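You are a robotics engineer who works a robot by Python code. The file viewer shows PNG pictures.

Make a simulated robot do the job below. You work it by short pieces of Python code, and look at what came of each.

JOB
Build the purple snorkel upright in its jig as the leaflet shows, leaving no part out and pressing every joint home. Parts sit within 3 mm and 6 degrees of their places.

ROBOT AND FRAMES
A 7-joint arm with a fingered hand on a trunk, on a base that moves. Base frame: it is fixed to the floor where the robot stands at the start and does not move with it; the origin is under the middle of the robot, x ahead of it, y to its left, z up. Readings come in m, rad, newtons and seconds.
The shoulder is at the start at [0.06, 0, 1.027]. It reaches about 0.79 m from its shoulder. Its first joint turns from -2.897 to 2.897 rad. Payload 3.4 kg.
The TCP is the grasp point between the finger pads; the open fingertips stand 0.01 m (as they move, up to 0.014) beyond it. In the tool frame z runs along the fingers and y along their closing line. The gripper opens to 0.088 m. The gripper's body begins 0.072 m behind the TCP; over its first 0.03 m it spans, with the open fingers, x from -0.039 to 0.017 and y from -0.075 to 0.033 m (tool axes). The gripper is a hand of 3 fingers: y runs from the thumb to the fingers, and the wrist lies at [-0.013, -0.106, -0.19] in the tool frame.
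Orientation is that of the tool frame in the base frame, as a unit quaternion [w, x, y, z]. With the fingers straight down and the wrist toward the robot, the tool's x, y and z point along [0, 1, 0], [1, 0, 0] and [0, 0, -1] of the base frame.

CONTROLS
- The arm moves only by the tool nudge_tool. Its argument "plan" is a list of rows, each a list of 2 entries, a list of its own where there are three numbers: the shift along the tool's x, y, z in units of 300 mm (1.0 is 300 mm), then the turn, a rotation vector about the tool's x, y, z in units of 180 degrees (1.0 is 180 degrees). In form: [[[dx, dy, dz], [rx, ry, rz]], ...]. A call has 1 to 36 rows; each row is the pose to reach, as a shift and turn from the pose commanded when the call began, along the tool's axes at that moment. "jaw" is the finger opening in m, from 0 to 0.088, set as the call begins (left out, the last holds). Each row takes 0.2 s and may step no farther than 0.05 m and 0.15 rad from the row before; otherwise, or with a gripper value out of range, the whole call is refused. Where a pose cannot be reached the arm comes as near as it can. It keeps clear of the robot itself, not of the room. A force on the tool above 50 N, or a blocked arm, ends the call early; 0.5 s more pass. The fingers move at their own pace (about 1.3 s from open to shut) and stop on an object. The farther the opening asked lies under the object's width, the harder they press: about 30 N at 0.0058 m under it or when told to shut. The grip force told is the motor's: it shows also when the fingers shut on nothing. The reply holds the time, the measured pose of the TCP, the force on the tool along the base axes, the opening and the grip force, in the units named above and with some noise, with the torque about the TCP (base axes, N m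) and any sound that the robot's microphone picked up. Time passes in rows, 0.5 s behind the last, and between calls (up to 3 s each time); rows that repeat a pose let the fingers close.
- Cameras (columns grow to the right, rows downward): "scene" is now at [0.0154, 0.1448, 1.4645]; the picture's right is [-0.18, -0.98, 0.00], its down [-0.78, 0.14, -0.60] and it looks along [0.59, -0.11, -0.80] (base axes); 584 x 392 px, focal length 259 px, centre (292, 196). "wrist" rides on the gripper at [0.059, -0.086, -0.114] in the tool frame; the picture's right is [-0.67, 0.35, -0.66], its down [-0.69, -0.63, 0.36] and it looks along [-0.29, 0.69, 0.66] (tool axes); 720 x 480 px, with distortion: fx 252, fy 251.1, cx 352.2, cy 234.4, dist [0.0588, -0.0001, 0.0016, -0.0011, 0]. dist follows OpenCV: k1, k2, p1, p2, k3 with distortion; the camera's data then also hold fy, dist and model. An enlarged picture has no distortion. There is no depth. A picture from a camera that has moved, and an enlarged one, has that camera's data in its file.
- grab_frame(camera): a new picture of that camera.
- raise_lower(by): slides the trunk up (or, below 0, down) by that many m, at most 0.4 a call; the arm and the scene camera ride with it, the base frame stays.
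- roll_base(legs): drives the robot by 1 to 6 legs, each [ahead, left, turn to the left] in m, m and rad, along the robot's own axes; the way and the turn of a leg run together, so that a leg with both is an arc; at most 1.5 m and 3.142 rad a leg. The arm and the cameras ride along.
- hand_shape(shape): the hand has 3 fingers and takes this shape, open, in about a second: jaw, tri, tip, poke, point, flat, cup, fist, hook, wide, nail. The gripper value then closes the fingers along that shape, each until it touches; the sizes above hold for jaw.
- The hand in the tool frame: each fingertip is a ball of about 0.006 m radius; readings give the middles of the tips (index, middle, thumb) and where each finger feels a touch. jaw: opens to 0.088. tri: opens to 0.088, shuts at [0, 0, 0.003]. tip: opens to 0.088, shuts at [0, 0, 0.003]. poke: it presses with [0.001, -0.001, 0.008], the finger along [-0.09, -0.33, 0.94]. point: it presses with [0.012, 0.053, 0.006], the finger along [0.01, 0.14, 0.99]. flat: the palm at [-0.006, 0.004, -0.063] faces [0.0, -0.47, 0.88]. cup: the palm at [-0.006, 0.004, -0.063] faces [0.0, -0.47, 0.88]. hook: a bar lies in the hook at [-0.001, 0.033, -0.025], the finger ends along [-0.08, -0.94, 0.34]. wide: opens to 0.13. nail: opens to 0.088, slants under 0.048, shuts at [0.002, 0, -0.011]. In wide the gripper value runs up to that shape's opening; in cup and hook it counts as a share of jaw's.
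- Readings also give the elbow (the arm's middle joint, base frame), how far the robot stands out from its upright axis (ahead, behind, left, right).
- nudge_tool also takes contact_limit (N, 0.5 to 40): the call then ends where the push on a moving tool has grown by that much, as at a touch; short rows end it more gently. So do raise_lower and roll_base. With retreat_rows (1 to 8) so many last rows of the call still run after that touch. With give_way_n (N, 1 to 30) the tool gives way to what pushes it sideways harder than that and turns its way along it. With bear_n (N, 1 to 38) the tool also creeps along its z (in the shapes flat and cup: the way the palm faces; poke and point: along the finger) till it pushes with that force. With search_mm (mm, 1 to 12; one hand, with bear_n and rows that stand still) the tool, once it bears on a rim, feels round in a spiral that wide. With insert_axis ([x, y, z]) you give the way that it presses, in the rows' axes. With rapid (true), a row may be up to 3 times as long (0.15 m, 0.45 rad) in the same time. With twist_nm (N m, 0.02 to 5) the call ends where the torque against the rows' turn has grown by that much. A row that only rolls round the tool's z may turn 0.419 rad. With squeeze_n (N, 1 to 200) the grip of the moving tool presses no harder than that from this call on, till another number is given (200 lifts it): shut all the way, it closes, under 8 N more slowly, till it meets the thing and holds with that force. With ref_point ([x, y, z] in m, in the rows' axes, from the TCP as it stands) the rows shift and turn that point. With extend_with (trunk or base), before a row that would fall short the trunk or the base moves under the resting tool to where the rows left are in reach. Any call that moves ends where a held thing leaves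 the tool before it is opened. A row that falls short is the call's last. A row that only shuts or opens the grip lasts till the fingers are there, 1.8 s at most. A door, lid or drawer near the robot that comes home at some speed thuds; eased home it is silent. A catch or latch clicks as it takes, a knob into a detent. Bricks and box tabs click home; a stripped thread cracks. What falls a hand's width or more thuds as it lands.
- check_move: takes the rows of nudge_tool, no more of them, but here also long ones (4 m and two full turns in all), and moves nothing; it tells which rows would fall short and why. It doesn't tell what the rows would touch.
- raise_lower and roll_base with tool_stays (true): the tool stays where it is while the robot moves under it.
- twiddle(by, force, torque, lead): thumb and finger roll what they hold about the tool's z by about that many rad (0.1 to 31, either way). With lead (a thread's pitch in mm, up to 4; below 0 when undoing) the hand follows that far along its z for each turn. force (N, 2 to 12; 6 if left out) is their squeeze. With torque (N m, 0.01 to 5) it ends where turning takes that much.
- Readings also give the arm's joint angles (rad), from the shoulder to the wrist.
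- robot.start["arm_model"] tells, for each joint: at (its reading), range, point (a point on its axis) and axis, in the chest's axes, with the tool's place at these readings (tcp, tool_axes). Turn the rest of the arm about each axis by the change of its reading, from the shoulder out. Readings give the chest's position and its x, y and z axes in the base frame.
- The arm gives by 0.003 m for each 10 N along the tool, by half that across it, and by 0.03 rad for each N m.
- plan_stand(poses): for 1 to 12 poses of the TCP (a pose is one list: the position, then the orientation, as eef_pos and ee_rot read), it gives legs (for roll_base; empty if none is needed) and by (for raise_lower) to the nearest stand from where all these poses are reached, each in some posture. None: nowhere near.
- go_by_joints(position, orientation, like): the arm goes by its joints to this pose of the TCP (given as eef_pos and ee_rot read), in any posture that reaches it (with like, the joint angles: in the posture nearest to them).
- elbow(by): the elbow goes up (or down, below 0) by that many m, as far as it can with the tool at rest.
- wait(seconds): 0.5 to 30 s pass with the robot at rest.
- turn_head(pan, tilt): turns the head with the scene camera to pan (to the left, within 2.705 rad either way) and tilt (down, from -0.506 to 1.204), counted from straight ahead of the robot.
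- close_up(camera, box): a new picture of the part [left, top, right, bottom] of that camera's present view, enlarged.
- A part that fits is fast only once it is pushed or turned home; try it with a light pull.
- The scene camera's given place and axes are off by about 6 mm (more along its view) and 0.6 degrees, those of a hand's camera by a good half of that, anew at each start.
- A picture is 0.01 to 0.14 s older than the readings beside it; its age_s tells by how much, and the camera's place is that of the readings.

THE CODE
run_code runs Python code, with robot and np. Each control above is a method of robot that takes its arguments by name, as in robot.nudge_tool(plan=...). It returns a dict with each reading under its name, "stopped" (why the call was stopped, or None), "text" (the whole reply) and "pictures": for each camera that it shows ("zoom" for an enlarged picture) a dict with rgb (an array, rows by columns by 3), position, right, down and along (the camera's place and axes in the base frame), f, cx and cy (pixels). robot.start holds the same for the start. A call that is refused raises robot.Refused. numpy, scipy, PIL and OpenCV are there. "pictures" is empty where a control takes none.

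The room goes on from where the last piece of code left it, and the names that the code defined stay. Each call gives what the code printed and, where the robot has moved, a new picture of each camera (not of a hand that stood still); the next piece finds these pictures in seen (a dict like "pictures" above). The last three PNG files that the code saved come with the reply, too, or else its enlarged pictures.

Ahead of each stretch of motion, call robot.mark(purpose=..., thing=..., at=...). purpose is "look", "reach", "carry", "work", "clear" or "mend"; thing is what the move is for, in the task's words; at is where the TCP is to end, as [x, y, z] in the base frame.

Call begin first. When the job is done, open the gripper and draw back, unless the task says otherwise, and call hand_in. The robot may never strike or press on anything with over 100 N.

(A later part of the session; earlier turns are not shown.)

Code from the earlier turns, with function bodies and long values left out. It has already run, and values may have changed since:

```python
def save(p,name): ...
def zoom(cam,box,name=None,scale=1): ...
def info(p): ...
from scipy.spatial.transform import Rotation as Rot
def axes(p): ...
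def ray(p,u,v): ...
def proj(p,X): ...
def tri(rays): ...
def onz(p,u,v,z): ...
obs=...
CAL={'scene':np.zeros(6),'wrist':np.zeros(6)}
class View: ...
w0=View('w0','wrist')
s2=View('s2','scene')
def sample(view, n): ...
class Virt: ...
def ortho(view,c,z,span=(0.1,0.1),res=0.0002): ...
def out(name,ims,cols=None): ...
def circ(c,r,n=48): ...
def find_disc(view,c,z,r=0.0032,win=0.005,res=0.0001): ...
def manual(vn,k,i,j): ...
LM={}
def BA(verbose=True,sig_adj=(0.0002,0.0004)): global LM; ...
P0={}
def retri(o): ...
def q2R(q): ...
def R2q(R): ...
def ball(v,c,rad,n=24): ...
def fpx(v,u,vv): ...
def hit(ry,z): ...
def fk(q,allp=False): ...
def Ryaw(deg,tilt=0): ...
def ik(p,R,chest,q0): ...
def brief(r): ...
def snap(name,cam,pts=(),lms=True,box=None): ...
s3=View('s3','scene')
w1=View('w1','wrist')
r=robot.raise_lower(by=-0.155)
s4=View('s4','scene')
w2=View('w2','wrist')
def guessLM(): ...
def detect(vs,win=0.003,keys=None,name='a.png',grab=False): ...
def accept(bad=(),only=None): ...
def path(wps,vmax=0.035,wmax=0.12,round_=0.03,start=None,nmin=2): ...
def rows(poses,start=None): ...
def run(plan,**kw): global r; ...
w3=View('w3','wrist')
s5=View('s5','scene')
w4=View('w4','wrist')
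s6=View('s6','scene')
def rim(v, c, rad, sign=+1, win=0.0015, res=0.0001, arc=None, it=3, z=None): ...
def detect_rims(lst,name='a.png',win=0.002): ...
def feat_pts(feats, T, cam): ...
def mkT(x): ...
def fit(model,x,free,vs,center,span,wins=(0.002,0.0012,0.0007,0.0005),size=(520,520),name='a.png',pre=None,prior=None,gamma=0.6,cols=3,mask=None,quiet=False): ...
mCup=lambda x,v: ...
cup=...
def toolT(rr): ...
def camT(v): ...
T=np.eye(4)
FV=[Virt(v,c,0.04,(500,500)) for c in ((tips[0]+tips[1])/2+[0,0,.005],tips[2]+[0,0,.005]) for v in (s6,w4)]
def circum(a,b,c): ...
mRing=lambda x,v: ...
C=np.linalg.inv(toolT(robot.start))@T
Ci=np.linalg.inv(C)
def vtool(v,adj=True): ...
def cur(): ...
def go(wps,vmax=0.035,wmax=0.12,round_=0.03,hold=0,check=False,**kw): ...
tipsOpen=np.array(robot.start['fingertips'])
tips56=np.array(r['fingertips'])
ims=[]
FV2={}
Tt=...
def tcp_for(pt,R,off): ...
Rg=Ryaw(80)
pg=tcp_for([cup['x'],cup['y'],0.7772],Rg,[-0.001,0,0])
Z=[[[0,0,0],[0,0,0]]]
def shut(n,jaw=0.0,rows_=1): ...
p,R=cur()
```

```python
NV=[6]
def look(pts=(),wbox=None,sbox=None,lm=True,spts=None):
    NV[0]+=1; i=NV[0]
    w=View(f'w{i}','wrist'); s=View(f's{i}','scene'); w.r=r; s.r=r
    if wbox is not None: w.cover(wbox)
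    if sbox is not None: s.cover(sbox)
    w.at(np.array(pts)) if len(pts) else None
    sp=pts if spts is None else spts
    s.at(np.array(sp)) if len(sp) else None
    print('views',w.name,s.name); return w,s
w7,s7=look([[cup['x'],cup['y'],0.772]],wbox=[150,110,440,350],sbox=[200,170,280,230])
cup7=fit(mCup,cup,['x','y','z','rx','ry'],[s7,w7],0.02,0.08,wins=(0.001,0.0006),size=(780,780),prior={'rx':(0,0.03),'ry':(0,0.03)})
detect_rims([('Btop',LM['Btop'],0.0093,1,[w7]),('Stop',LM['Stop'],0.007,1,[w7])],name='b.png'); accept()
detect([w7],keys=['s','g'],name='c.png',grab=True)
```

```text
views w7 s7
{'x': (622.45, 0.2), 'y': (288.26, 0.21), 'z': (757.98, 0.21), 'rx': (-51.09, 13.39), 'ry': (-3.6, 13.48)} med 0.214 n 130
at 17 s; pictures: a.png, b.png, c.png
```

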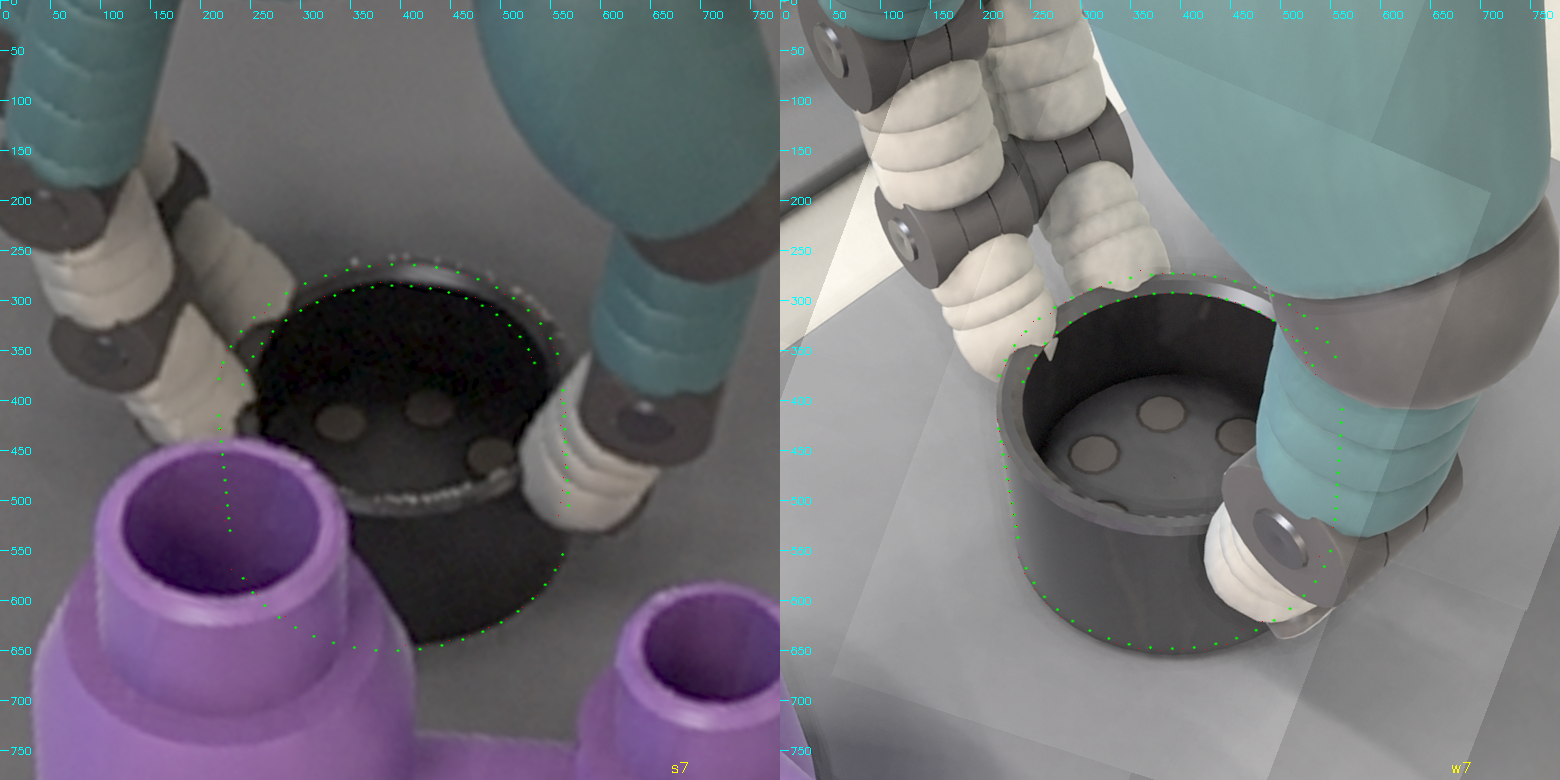

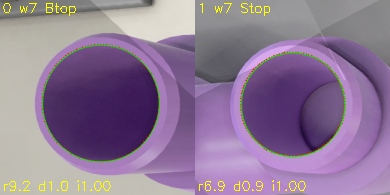

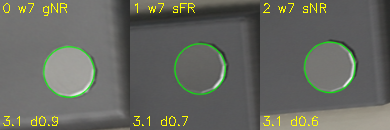

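```python
accept()
cc=(mkT(cup)@np.r_[0,0,0.02,1])[:3]
fa,fb=Virt(s7,cc,0.08,(780,780)),Virt(w7,cc,0.08,(780,780))
NN={nm:(fa.n(*a),fb.n(*b)) for nm,a,b in [('iDIPcap',(112,350),(120,240)),('iPIPcap',(65,207),(50,50)),('tIPcap',(645,418),(500,538))]}
BA(sig_adj=(0.0005,0.0008))
Tt=vtool(w7)
for nm,(a,b) in NN.items():
    X,e=tri([s7.ray(a),w7.ray(b)]); print(nm,(np.linalg.inv(Tt)@np.r_[X,1])[:3],np.round(e,4))
cup=fit(mCup,cup,['x','y','z'],[s3,s4,w1,w3,w4],0.01,0.06,wins=(0.0007,0.0005),name=None)
cup7=fit(mCup,dict(cup,y=cup['y']-0.0008),['x','y','z','rx','ry'],[s7,w7],0.02,0.08,wins=(0.001,0.0006),size=(780,780),prior={'rx':(0,0.02),'ry':(0,0.02)},mask={'s7':[(0,0,300,780),(500,350,780,540)],'w7':[(200,200,400,380),(470,200,780,780)]})
print(np.linalg.inv(Tt)@mkT(cup7))
```

```text
cost 41.6 n 267
scene [ 2.7317 -0.575  -7.0493 12.2812 15.3843 11.1694] sd [0.6 2.1 2.2 0.6 1.7 1.8]
wrist [ 1.9144 -0.1289  2.7791 -0.8759 -5.1469  5.9862] sd [1.9 1.3 2.  1.6 1.  1.7]
{'jig': np.float64(0.7622), 'mat': np.float64(0.7582), 'mj': np.float64(0.7618), 'pin': np.float64(0.8154), 'qj': np.float64(0.7576)}
jFL [0.5583 0.1007 0.7622] [0.7 0.8 3. ]
jFR [ 0.5679 -0.0107  0.7622] [0.8 0.9 3. ]
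jNL [0.4907 0.0948 0.7622] [0.6 0.7 3. ]
jNR [ 0.5003 -0.0165  0.7622] [0.8 0.8 3. ]
pinF [0.5465 0.0477 0.8154] [0.7 0.8 2.9]
pinL [0.5257 0.0824 0.8154] [0.7 0.8 2.9]
pinN [0.511  0.0447 0.8154] [0.7 0.8 2.9]
worst [(('w0', 'lFR'), [-0.41, 0.14]), (('s1', 'lNR'), [0.3, 0.3]), (('s2', 'rNL'), [0.13, 0.37]), (('s1', 'lFR'), [0.12, 0.27]), (('s3', 'pinN'), [0.23, -0.17]), (('s2', 'rNR'), [-0.16, 0.21])]
s4 [ 0.04 -0.17  0.03 -0.03 -0.    0.13]
s5 [-0.06 -0.1   0.    0.13  0.18 -0.06]
w0 [-0.39  0.    0.31  0.66 -1.25  0.43]
w1 [ 0.49 -0.5  -0.43 -0.76 -0.17 -1.27]
w2 [-0.22  0.92  0.09  0.21  0.77  0.18]
w3 [-0.42 -0.13  0.16 -0.6   0.91  0.12]
w4 [ 0.   -0.33  0.01 -0.09  0.03  0.52]
w7 [ 0.68  0.21 -0.12  0.53 -0.5  -0.08]
iDIPcap [ 0.0156  0.0235 -0.0136] [0.0002 0.0002]
iPIPcap [ 0.0178  0.027  -0.0351] [0.0001 0.0001]
tIPcap [ 0.01   -0.0313 -0.0187] [0.0002 0.0002]
{'x': (622.41, 0.05), 'y': (289.29, 0.04), 'z': (758.36, 0.06)} med 0.075 n 404
{'x': (622.55, 0.17), 'y': (288.05, 0.27), 'z': (758.2, 0.17), 'rx': (-11.84, 23.25), 'ry': (5.49, 13.57)} med 0.096 n 75
[[-0.9848  0.1739  0.0017 -0.0007]
 [ 0.1739  0.9847  0.01   -0.0016]
 [ 0.      0.0102 -0.9999  0.0187]
 [ 0.      0.      0.      1.    ]]
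at 17 s; pictures: a.png
```

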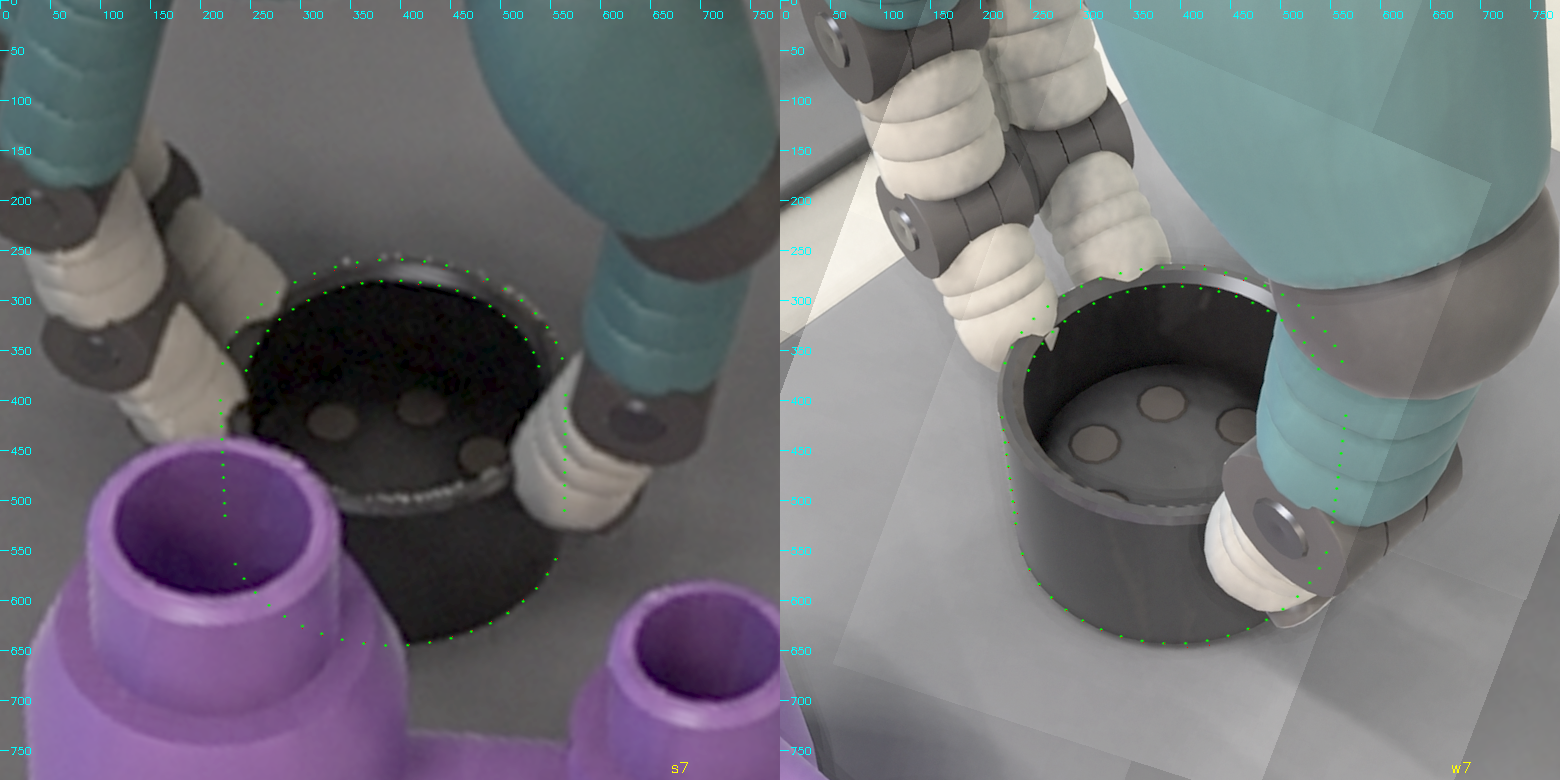

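```python
JC,JRr=circum(LM['pinL'],LM['pinF'],LM['pinN']); ZP=LM['jFL'][2]-0.0001
inh=(np.linalg.inv(Tt)@mkT(cup7))[:3,3]
Rj=Ryaw(17); pa=tcp_for([JC[0],JC[1],0.827],Rj,inh); print(pa)
robot.mark(purpose="carry",thing="black cup (step 2) into the jig",at=tcp_for([JC[0],JC[1],ZP],Rj,inh).tolist())
p,R=cur()
go([(p+[0,0,0.09],R),((0.54,0.09,0.875),Ryaw(22)),(pa+[0,0,0.015],Rj),(pa,Rj)],round_=0.025,vmax=0.03)
w8,s8=look([[JC[0],JC[1],0.83],[JC[0],JC[1],0.79]],wbox=[130,170,430,480],sbox=[290,190,350,250])
detect([w8],keys=['j','pin','l','r'],name='b.png',grab=True,win=0.002)
out('a.png',[Virt(v,[JC[0],JC[1],0.815],0.13,(780,780)).show(gamma=0.7,grid=50) for v in (s8,w8)])
```

```text
[0.5289 0.061  0.8457]
t=21.0 | stopped=None | eef_pos=[0.5284, 0.0585, 0.8449] | ee_rot=[0.002, 0.593, 0.805, 0.005] | ft_force=[0.2, 0.5, -0.1] | moment=[0.0, -0.03, 0.0] | gripper_width=0.0286 | grasp_force=11.8 | joint angles=[-0.106, -0.227, -0.218, 2.225, 0.389, 0.565, -0.689]
   extra {'touch': [[0.0044, 0.0146, 0.0032], [-0.0088, 0.0161, 0.003], [0.0004, -0.018, 0.0028]], "joints allow a turn about the tool's z of": [3.142, -2.618]}
   now [0.5289 0.0569 0.844 ] err mm [-0.  -4.2 -1.7] mrad [ 5.8 -4.5  4.4]
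views w8 s8
at 21 s; pictures: scene, wrist, b.png, a.png
```

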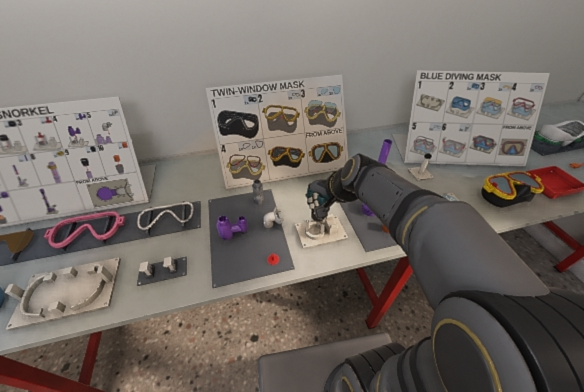

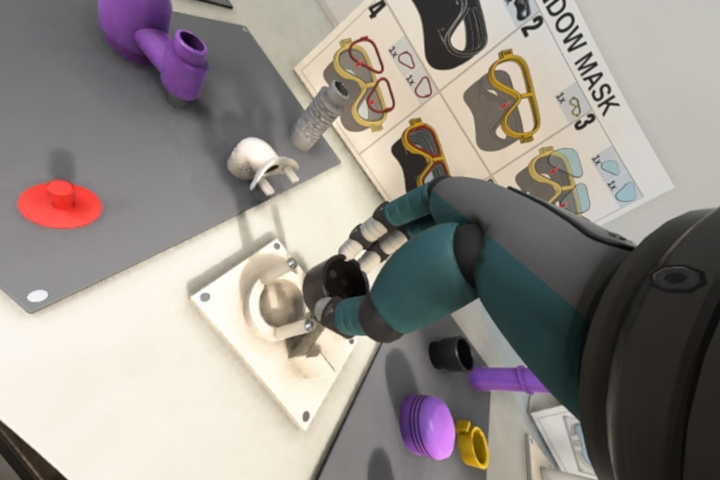

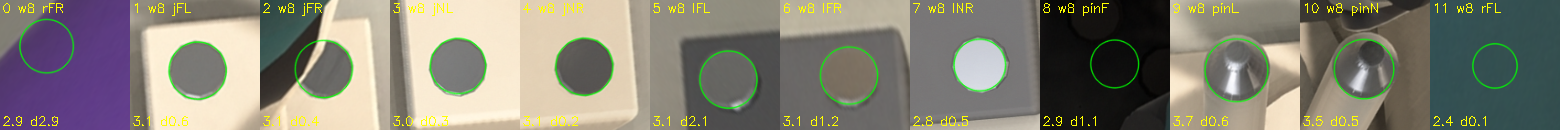

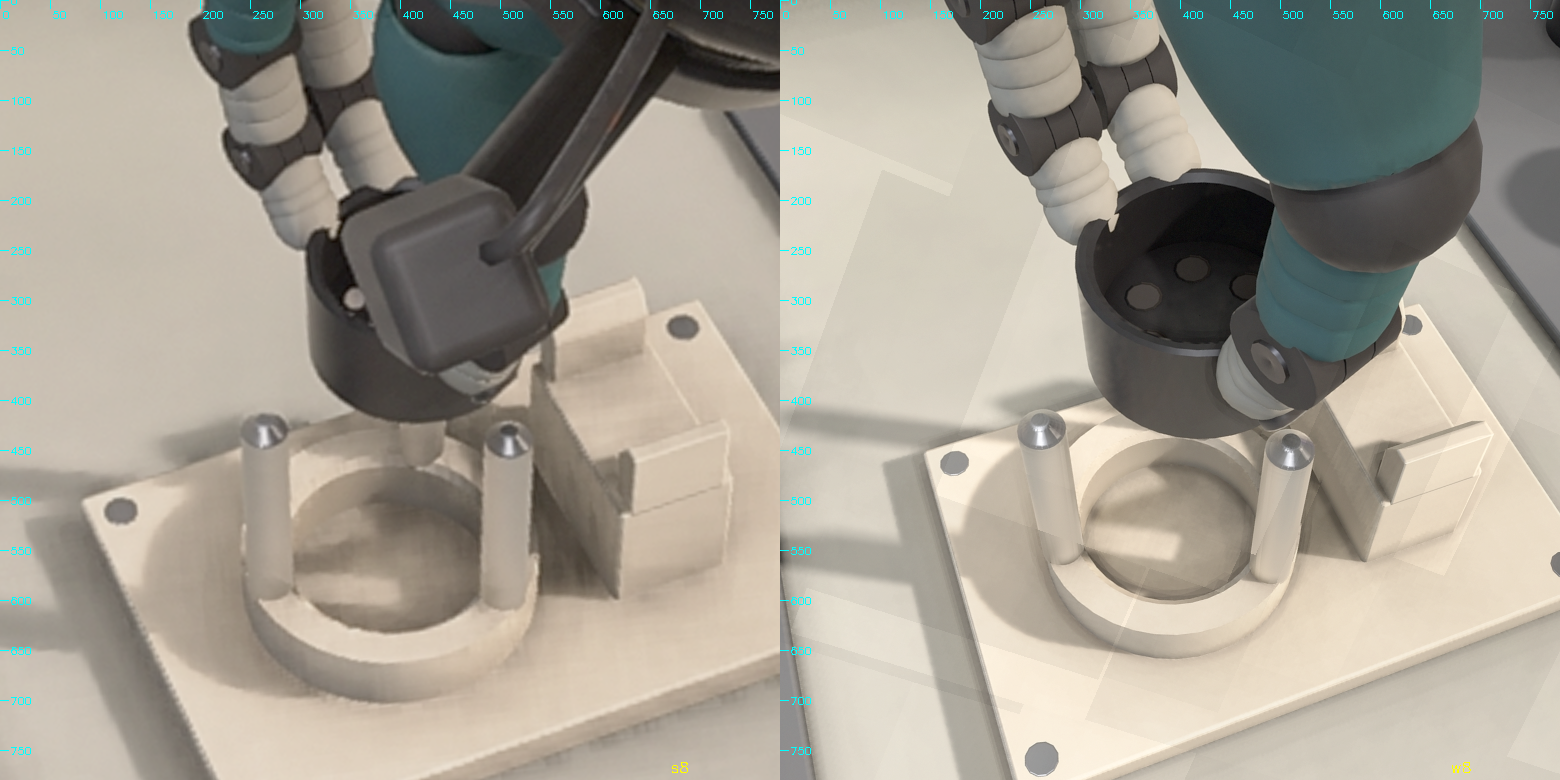

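```python
accept(only=[1,3,4,5,6,7,9,10]); BA(sig_adj=(0.0005,0.0008),verbose=False); print(w8.adj*1000,CAL['wrist']*1000)
JC,JRr=circum(LM['pinL'],LM['pinF'],LM['pinN']); ZP=LM['jFL'][2]-0.0001; print(JC,ZP)
def xfromT(Tw,x):
    a=Tw[:3,2]; x=dict(x); x.update(x=Tw[0,3],y=Tw[1,3],z=Tw[2,3],rx=float(-np.arcsin(a[1])),ry=float(np.arcsin(a[0]))); return x
H7=np.linalg.inv(vtool(w7))@mkT(cup7)
x0=xfromT(vtool(w8)@H7,cup); print({k:round(v,4) for k,v in x0.items()})
mCupH=lambda x,v: ([('circ',x['R'],x['H']-0.0004,-110,0),('limb',x['R'],0.002,x['H']-.002,14),('circ',x['R'],0.0005,-80,70),('circ',x['R'],x['H']-0.0004,170,205)])
cup8=fit(mCupH,x0,['x','y','z','rx','ry'],[s8,w8],0.012,0.07,wins=(0.001,0.0006),size=(780,780),prior={'rx':(x0['rx'],0.02),'ry':(x0['ry'],0.02),'z':(x0['z'],0.0004)},mask={'s8':[(250,0,780,520),(440,0,780,780)],'w8':[(450,280,780,780)]})
H8=np.linalg.inv(vtool(w8))@mkT(cup8); print(H8)
```

```text
[ 0.4039 -0.361  -0.5305 -0.1305 -0.1178  0.7776] [ 2.0333 -0.1234  2.6976 -1.0372 -5.218   6.3164]
[0.5276 0.0598] 0.762065684556653
{'x': np.float64(0.5276), 'y': np.float64(0.056), 'z': np.float64(0.8261), 'R': 0.0177, 'H': 0.0215, 'ri': 0.0153, 'ch': 0.0011, 'rx': 0.0018, 'ry': 0.0046}
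{'x': (527.49, 0.29), 'y': (55.43, 0.08), 'z': (826.23, 0.36), 'rx': (-13.25, 4.38), 'ry': (-13.13, 6.89)} med 0.057 n 84
[[-0.2959  0.955   0.0213 -0.0012]
 [ 0.9552  0.296  -0.0025 -0.0019]
 [-0.0087  0.0196 -0.9998  0.0184]
 [ 0.      0.      0.      1.    ]]
at 21 s; pictures: a.png
```

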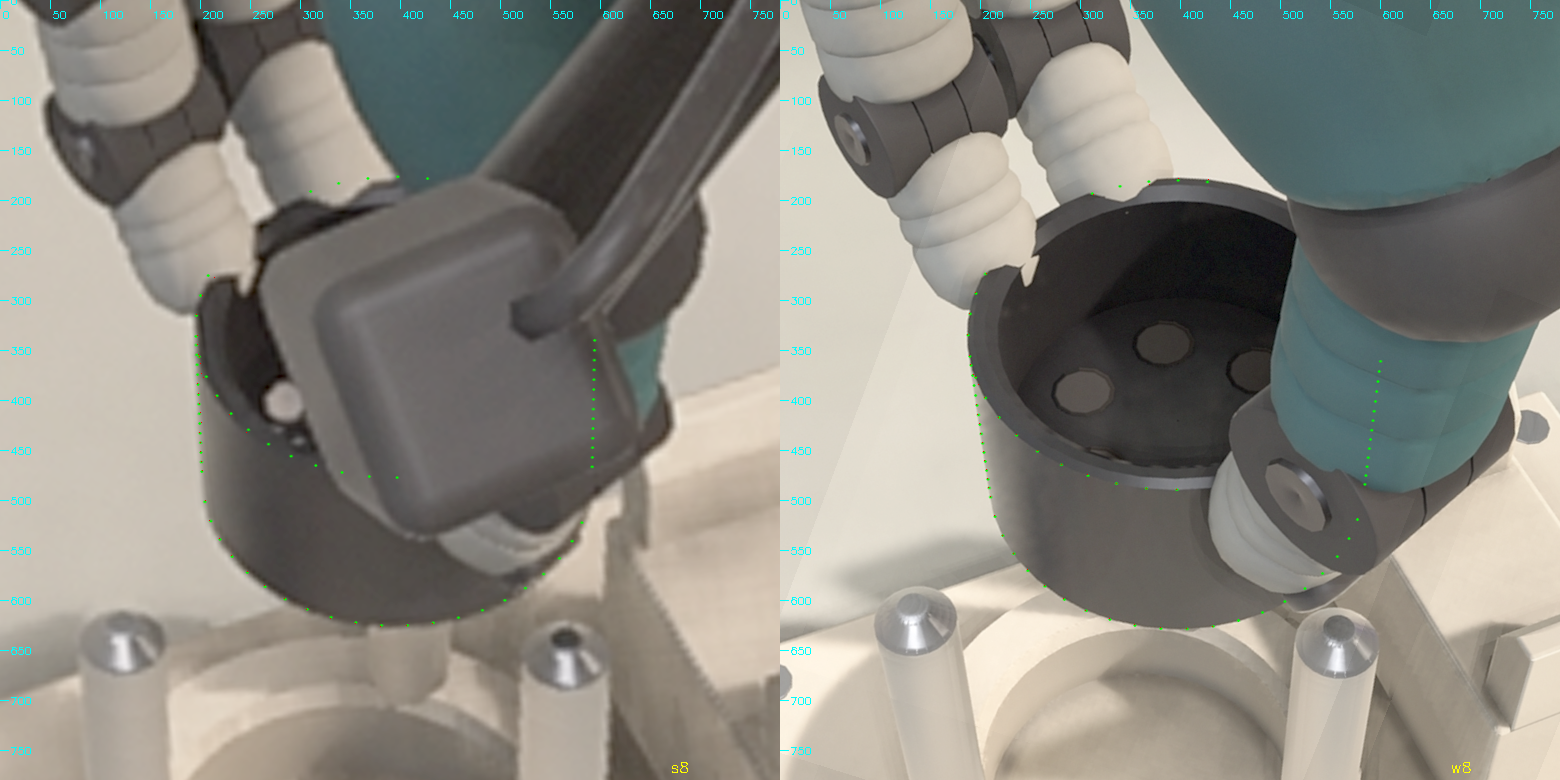

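```python
def relposes(st,ref,steps):
    # steps: list of (shift in base axes, rotvec in base axes) of the held point ref
    p0,R0=st; o=[]
    for d,w in steps:
        Q=Rot.from_rotvec(w).as_matrix(); o.append((np.array(ref)+np.array(d)+Q@(p0-np.array(ref)),Q@R0))
    return o
def lower(ref,dxy,depth,w=(0,0,0),first=0.003,step=0.005,nlat=3,**kw):
    st=cur(); w=np.array(w,float); S=[]
    for t in np.linspace(0,1,nlat+1)[1:]:
        e=np.sin(t*np.pi/2); S.append((np.r_[np.array(dxy)*e,-first*t*t],w*e))
    n=int(np.ceil((depth-first)/step))
    for t in np.linspace(0,1,n+1)[1:]: S.append((np.r_[dxy,-(first+(depth-first)*t)],w))
    ps=relposes(st,ref,S); run(rows(ps,st),**kw); p,R=cur(); print('   moved mm',np.round((p-st[0])*1000,1),'planned',np.round((ps[-1][0]-st[0])*1000,1)); print('   ',[l for l in r['text'].split('\n') if any(s in l for s in('sound','click','stop','heard','search','thud'))])
ref=np.array([cup8['x'],cup8['y'],cup8['z']])
lower(ref,JC-ref[:2],ref[2]-ZP+0.001,w=(0.008,0.008,-0.004),contact_limit=5)
print(r['text'])
w9,s9=look([[JC[0],JC[1],0.78]],wbox=[130,150,430,440],sbox=[290,200,350,250])
out('a.png',[Virt(v,[JC[0],JC[1],0.785],0.1,(780,780)).show(gamma=0.7,grid=50) for v in (s9,w9)])
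```

```text
t=24.7 | stopped=None | eef_pos=[0.5295, 0.063, 0.7807] | ee_rot=[-0.003, 0.595, 0.804, 0.006] | ft_force=[0.6, -0.3, 2.9] | moment=[0.01, -0.02, 0.02] | gripper_width=0.0289 | grasp_force=11.9 | joint angles=[-0.19, -0.103, -0.304, 2.337, 0.665, 0.377, -0.976]
   extra {'touch': [[0.0038, 0.0154, 0.0034], [-0.0086, 0.0154, 0.0026], [0.0, -0.0175, 0.0019]], "joints allow a turn about the tool's z of": [0.0, -3.316]}
   moved mm [  0.7   5.2 -64.8] planned [  0.3   4.3 -65.2]
    []
t: 24.7
eef_pos: [0.5295, 0.063, 0.7807]
ee_rot: [-0.003, 0.595, 0.804, 0.006]
ft_force: [0.6, -0.3, 2.9]
moment: [0.01, -0.02, 0.02]
gripper_width: 0.0289
grasp_force: 11.9
shape: jaw
fingertips: [[0.0049, 0.018, 0.0027], [-0.0092, 0.0203, 0.003], [-0.0006, -0.0223, 0.0022]]
touch: [[0.0038, 0.0154, 0.0034], [-0.0086, 0.0154, 0.0026], [0.0, -0.0175, 0.0019]]
joint angles: [-0.19, -0.103, -0.304, 2.337, 0.665, 0.377, -0.976]
elbow: [0.1664, 0.0417, 1.1375]
joints allow a turn about the tool's z of: [0.0, -3.316]
trunk travel left (down, up): [-0.345, 0.245]
robot x, y, heading: [0.1004, 0.0483, 0.002]
stands out: [0.482, 0.258, 0.279, 0.278]
chest position: [0.099, 0.0506, 0.8717]
chest axes: [[1.0, 0.0, 0.0006], [0.0, 1.0, -0.0005], [-0.0006, 0.0005, 1.0]]
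head pan, tilt: [-0.15, 0.799]
views w9 s9
at 25 s; pictures: scene, wrist, a.png
```

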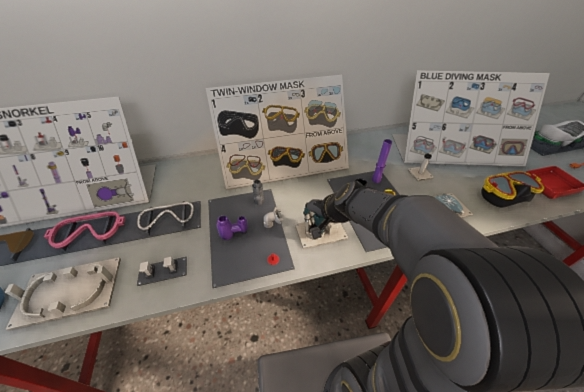

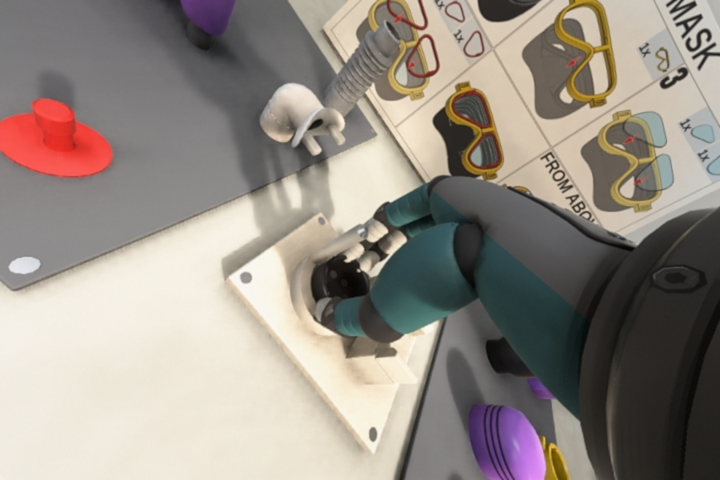

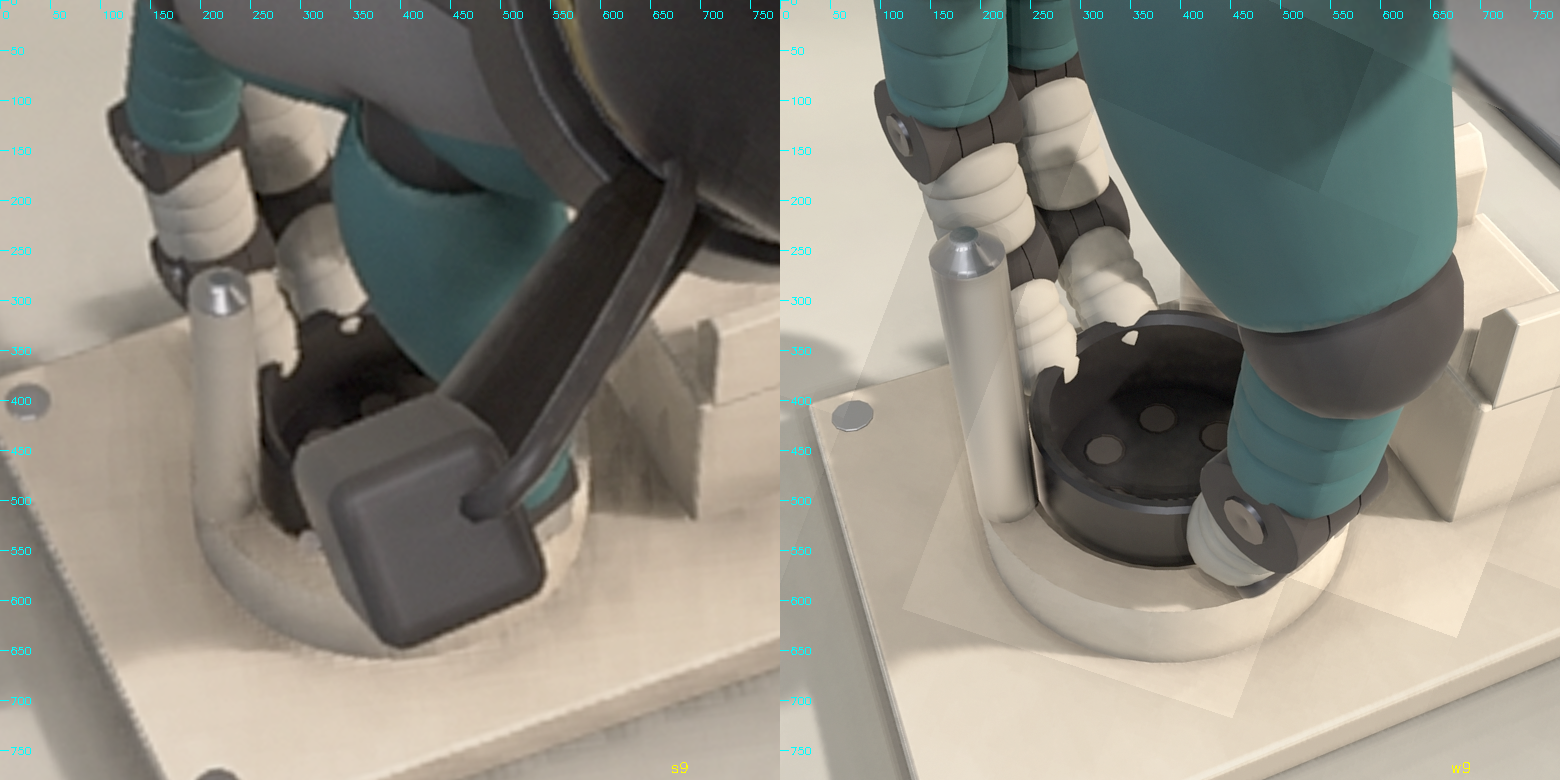

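```python
robot.mark(purpose="work",thing="black cup (step 2), press home",at=[0.5295,0.063,0.779])
def press(n,nrows=4,**kw):
    st=cur(); run(Z*nrows,bear_n=n,**kw); p,R=cur(); print('   moved mm',np.round((p-st[0])*1000,1)); print('   ',[l for l in r['text'].split('\n') if l.split(':')[0] not in robot.start.keys()])
press(10)
w10,s10=look([[JC[0],JC[1],0.78]],wbox=[200,190,430,440],spts=[])
detect([w10],keys=['j','pin','lN'],name='b.png',grab=True,win=0.002)
```

```text
t=25.7 | stopped=None | eef_pos=[0.5295, 0.0615, 0.7802] | ee_rot=[-0.003, 0.595, 0.804, 0.006] | ft_force=[0.3, 0.7, 10.7] | moment=[-0.02, 0.11, -0.02] | gripper_width=0.0292 | grasp_force=11.5 | joint angles=[-0.19, -0.099, -0.305, 2.334, 0.667, 0.377, -0.977]
   extra {'mean force': [0.66, 0.41, 8.32], 'touch': [[0.0045, 0.0148, 0.0034], [-0.0082, 0.0164, 0.0025], [0.0006, -0.019, 0.0036]], "joints allow a turn about the tool's z of": [0.0, -3.316]}
   moved mm [ 0.2 -0.1 -0.6]
    ['mean force: [0.66, 0.41, 8.32]', 'touch: [[0.0045, 0.0148, 0.0034], [-0.0082, 0.0164, 0.0025], [0.0006, -0.019, 0.0036]]', "joints allow a turn about the tool's z of: [0.0, -3.316]"]
views w10 s10
at 26 s; pictures: scene, wrist, b.png
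```

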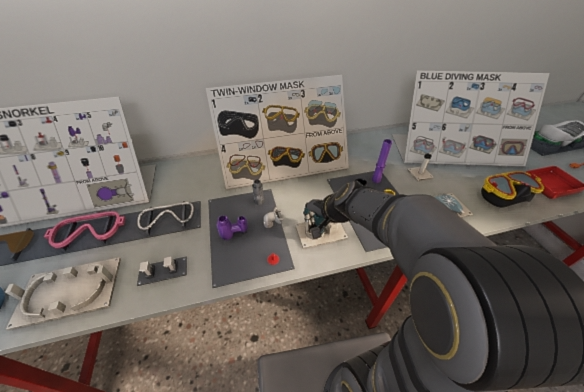

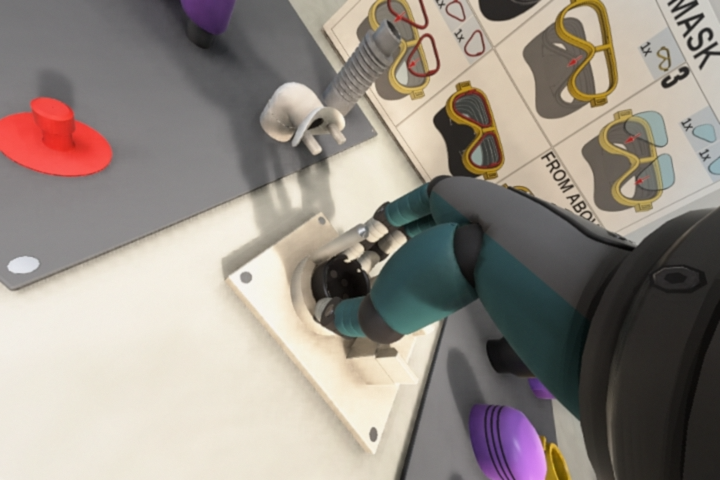

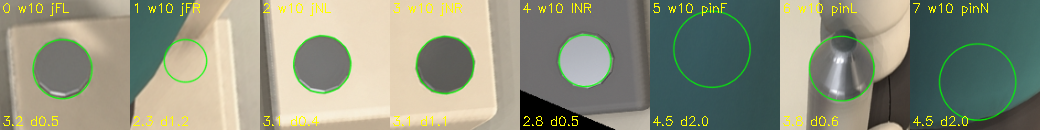

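```python
accept(only=[0,2,3,4,6]); w10.cover([0,0,420,200]); w10.cover([440,320,600,480]); BA(sig_adj=(0.0005,0.0008),verbose=False)
JC,JRr=circum(LM['pinL'],LM['pinF'],LM['pinN']); ZP=LM['jFL'][2]-0.0001; ZM=LM['lFL'][2]; print(JC,ZP,ZM)
mCupT=lambda x,v: [('circ',x['R'],x['H']-0.0004,-110,10),('circ',x['ri'],x['H']-x['ch'],165,190),('circ',x['R'],x['H']-0.0004,165,185)]
c10=fit(mCupT,dict(cup,x=JC[0],y=JC[1],z=ZP),['x','y','z'],[w10],0.02,0.06,wins=(0.0008,0.0005),size=(700,700),prior={'x':(JC[0],0.0004),'y':(JC[1],0.0004)})
for k,o in obs.items(): P0[k]=retri(o)[0]
mVal=lambda x,v:[('circ',x['R'],x['t'],90,270),('circ',x['R'],0.0002,-80,80),('limb',x['r'],x['H']-0.007,x['H']-0.002,6),('circ',x['r']-0.001,x['H'],110,250)]
val=fit(mVal,dict(x=P0['valvetop'][0],y=P0['valvetop'][1],z=ZM,R=0.014,t=0.0012,r=0.0044,H=0.0205),['x','y','z','R','t','r','H'],[s3,s4,w0,w3,w10],0.008,0.045,name='b.png',gamma=1,wins=(0.001,0.0006,0.0004))
```

```text
[0.5278 0.0596] 0.7618168890627587 0.7579306643259511
{'x': (526.28, 0.7), 'y': (59.95, 0.1), 'z': (763.48, 0.71)} med 0.039 n 24
{'x': (464.45, 0.03), 'y': (179.44, 0.03), 'z': (757.62, 0.11), 'R': (14.18, 0.04), 't': (0.91, 0.19), 'r': (4.47, 0.03), 'H': (22.59, 0.14)} med 0.06 n 383
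at 26 s; pictures: a.png, b.png
```

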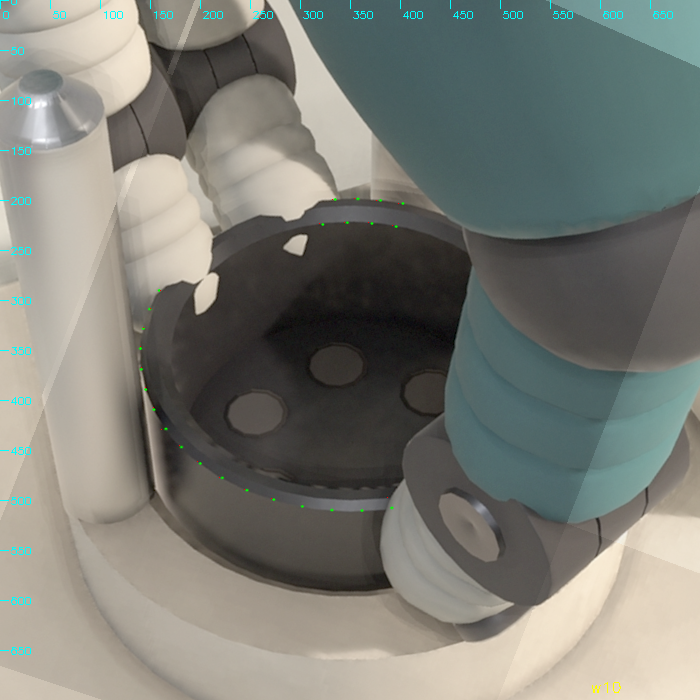

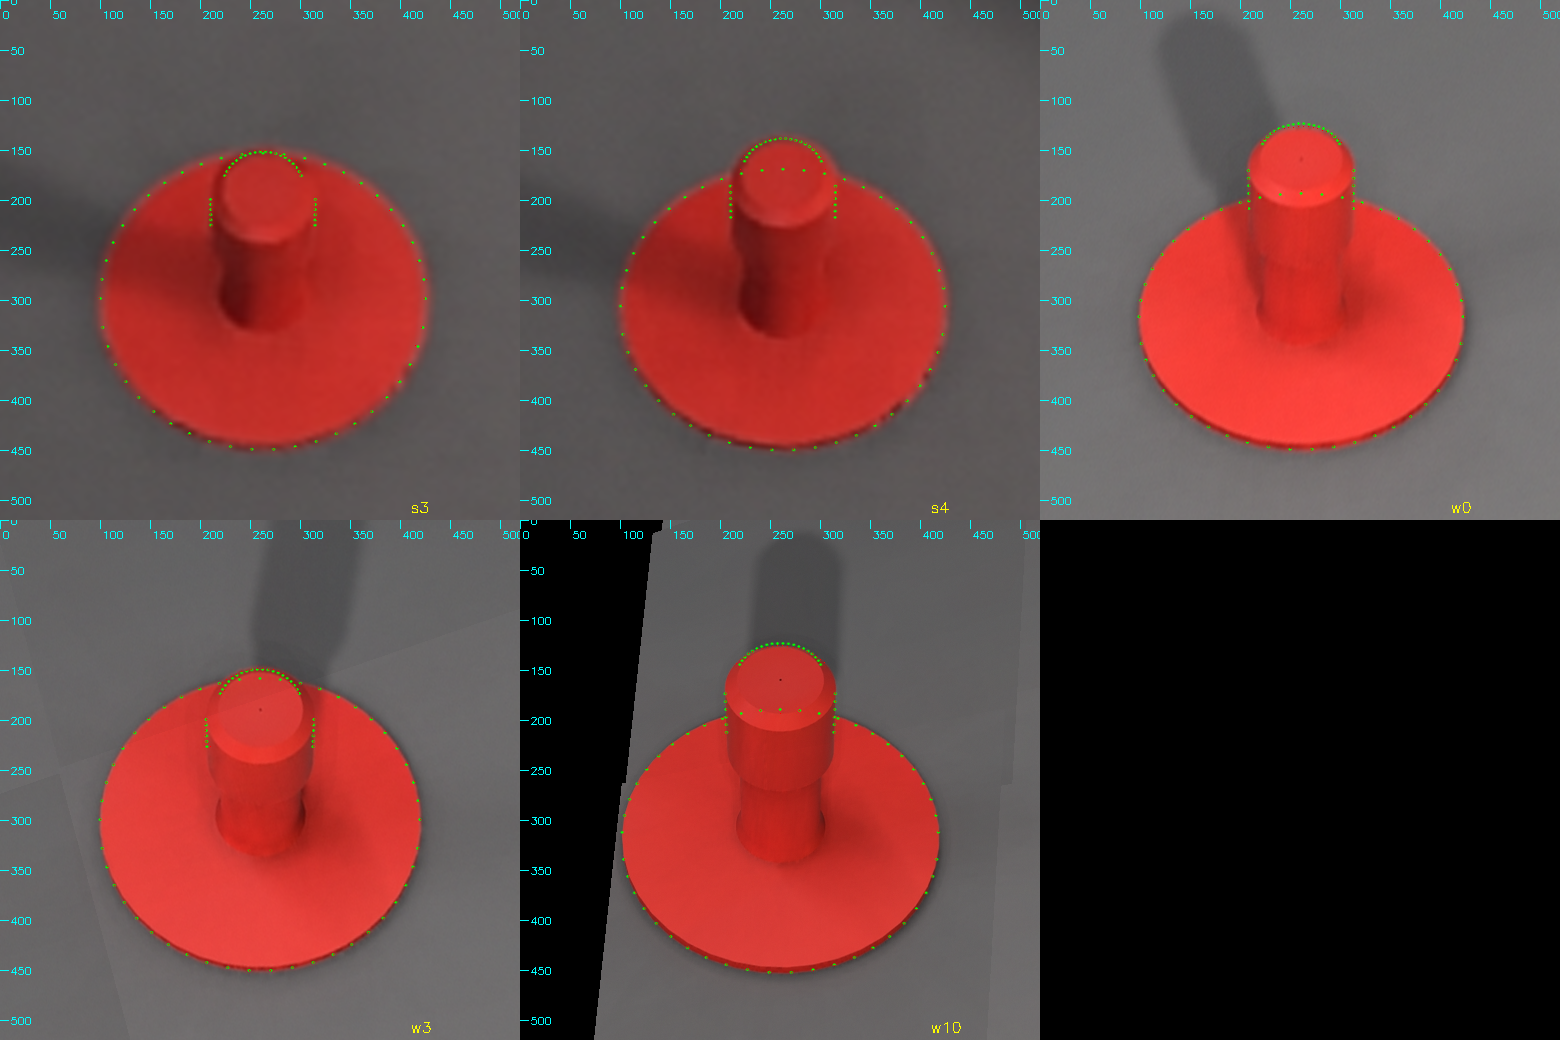

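```python
def Rpose(yaw,roll=0,tilt=0):
    # roll: wrist leans toward the tool's +x; tilt: wrist leans toward the thumb side
    return Ryaw(yaw)@Rot.from_euler('y',-roll,degrees=True).as_matrix()@Rot.from_euler('x',-tilt,degrees=True).as_matrix()
Rv=Rpose(17,10); print('wrist offset',Rv@np.array([-0.013,-0.106,-0.19]),Ryaw(17)@np.array([-0.013,-0.106,-0.19]))
gv=np.array([val['x'],val['y'],val['z']+val['H']-0.0055-0.0005]); offv=[-0.0013,0.0003,0.003]
pv=tcp_for(gv,Rv,offv); print(pv)
p,R=cur()
wp=[(p+[0,0,0.07],R),(pv+[0.01,-0.02,0.068],Rv),(pv+[0,0,0.045],Rv),(pv+[0,0,0.025],Rv)]
go(wp+[(pv,Rv)],check=True)
robot.mark(purpose="clear",thing="black cup (step 2)",at=(p+[0,0,0.07]).tolist())
run([[[0,0,-0.001/0.3],[0,0,0]]]*3,jaw=0.044); print(r['fingertips'],r.get('touch'))
```

```text
wrist offset [-0.1073 -0.0117  0.1894] [-0.0976 -0.0434  0.19  ]
[0.4636 0.1811 0.7769]
11 every row is in reach
fingertips at the last pose, as now bent (base frame): [[0.479, 0.191, 0.771], [0.484, 0.178, 0.773], [0.442, 0.175, 0.772]]
t=29.0 | stopped=None | eef_pos=[0.529, 0.0616, 0.7788] | ee_rot=[-0.003, 0.594, 0.804, 0.006] | ft_force=[-0.9, -0.8, 1.8] | moment=[0.02, 0.01, 0.05] | gripper_width=0.039 | grasp_force=4.0 | joint angles=[-0.192, -0.098, -0.309, 2.337, 0.677, 0.375, -0.991]
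   extra {'mean force': [-0.28, 0.07, 0.83], 'touch': [[0.0035, 0.0248, 0.0082], [-0.0087, 0.0256, 0.0092], [-0.0022, -0.0247, 0.0094]], "joints allow a turn about the tool's z of": [0.0, -3.316]}
[[0.0054, 0.0236, 0.0017], [-0.0093, 0.0264, 0.003], [0.0001, -0.024, 0.0024]] [[0.0035, 0.0248, 0.0082], [-0.0087, 0.0256, 0.0092], [-0.0022, -0.0247, 0.0094]]
at 29 s; pictures: scene, wrist
```

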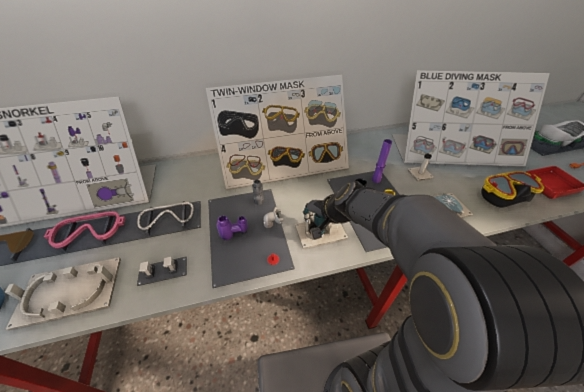

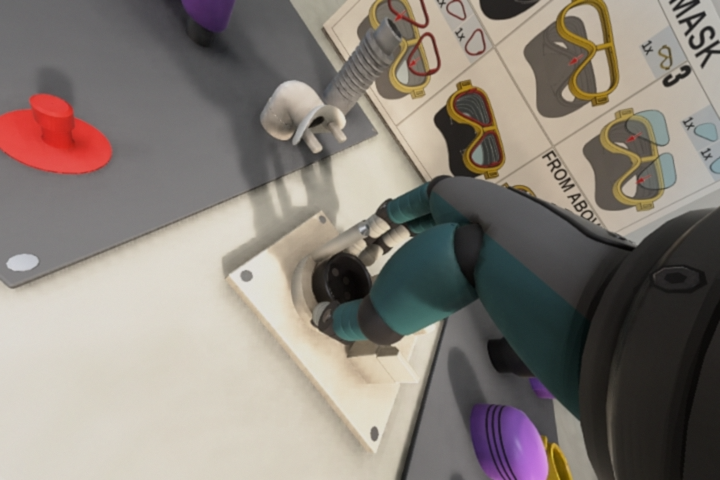

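```python
robot.mark(purpose="reach",thing="red valve (step 3)",at=pv.tolist())
p,R=cur()
go([(p+[0,0,0.075],R),(pv+[0.005,-0.012,0.07],Rv),(pv+[0,0,0.045],Rv),(pv+[0,0,0.025],Rv)],vmax=0.022,round_=0.014)
print(r['fingertips'])
w11,s11=look([gv,[JC[0],JC[1],0.78]],wbox=[180,180,480,480],spts=[[JC[0],JC[1],0.78]])
detect([w11],keys=['j','pin','l'],name='b.png',grab=True,win=0.002)
Tt=vtool(w11); tips=np.array(r['fingertips'])@Tt[:3,:3].T+Tt[:3,3]
out('a.png',[Virt(s11,[JC[0],JC[1],0.785],0.1,(780,780)).show(gamma=0.7,grid=50),Virt(w11,gv+[0,0,0.01],0.1,(780,780)).show([ball(w11,t,0.006) for t in tips],gamma=0.7,grid=50)])
```

```text
t=30.1 | stopped=stopped in row 4: the held thing left the tool; the commanded pose is now the measured one | eef_pos=[0.5289, 0.0623, 0.7866] | ee_rot=[-0.004, 0.594, 0.805, 0.006] | ft_force=[0.7, -0.3, 0.2] | moment=[-0.02, 0.01, 0.01] | gripper_width=0.0429 | grasp_force=0.1 | joint angles=[-0.182, -0.119, -0.297, 2.328, 0.623, 0.394, -0.932]
   extra {"joints allow a turn about the tool's z of": [0.0, -3.316], 'stopped in row 4': 'the held thing left the tool; the commanded pose is now the measured one'}
   now [0.5288 0.0615 0.7851] err mm [  65.1 -119.6  -16.8] mrad [184.3  53.4   2.4]
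[[0.0051, 0.0272, 0.0024], [-0.0092, 0.0285, 0.0027], [-0.0001, -0.0281, 0.0019]]
views w11 s11
at 30 s; pictures: scene, wrist, b.png, a.png
```

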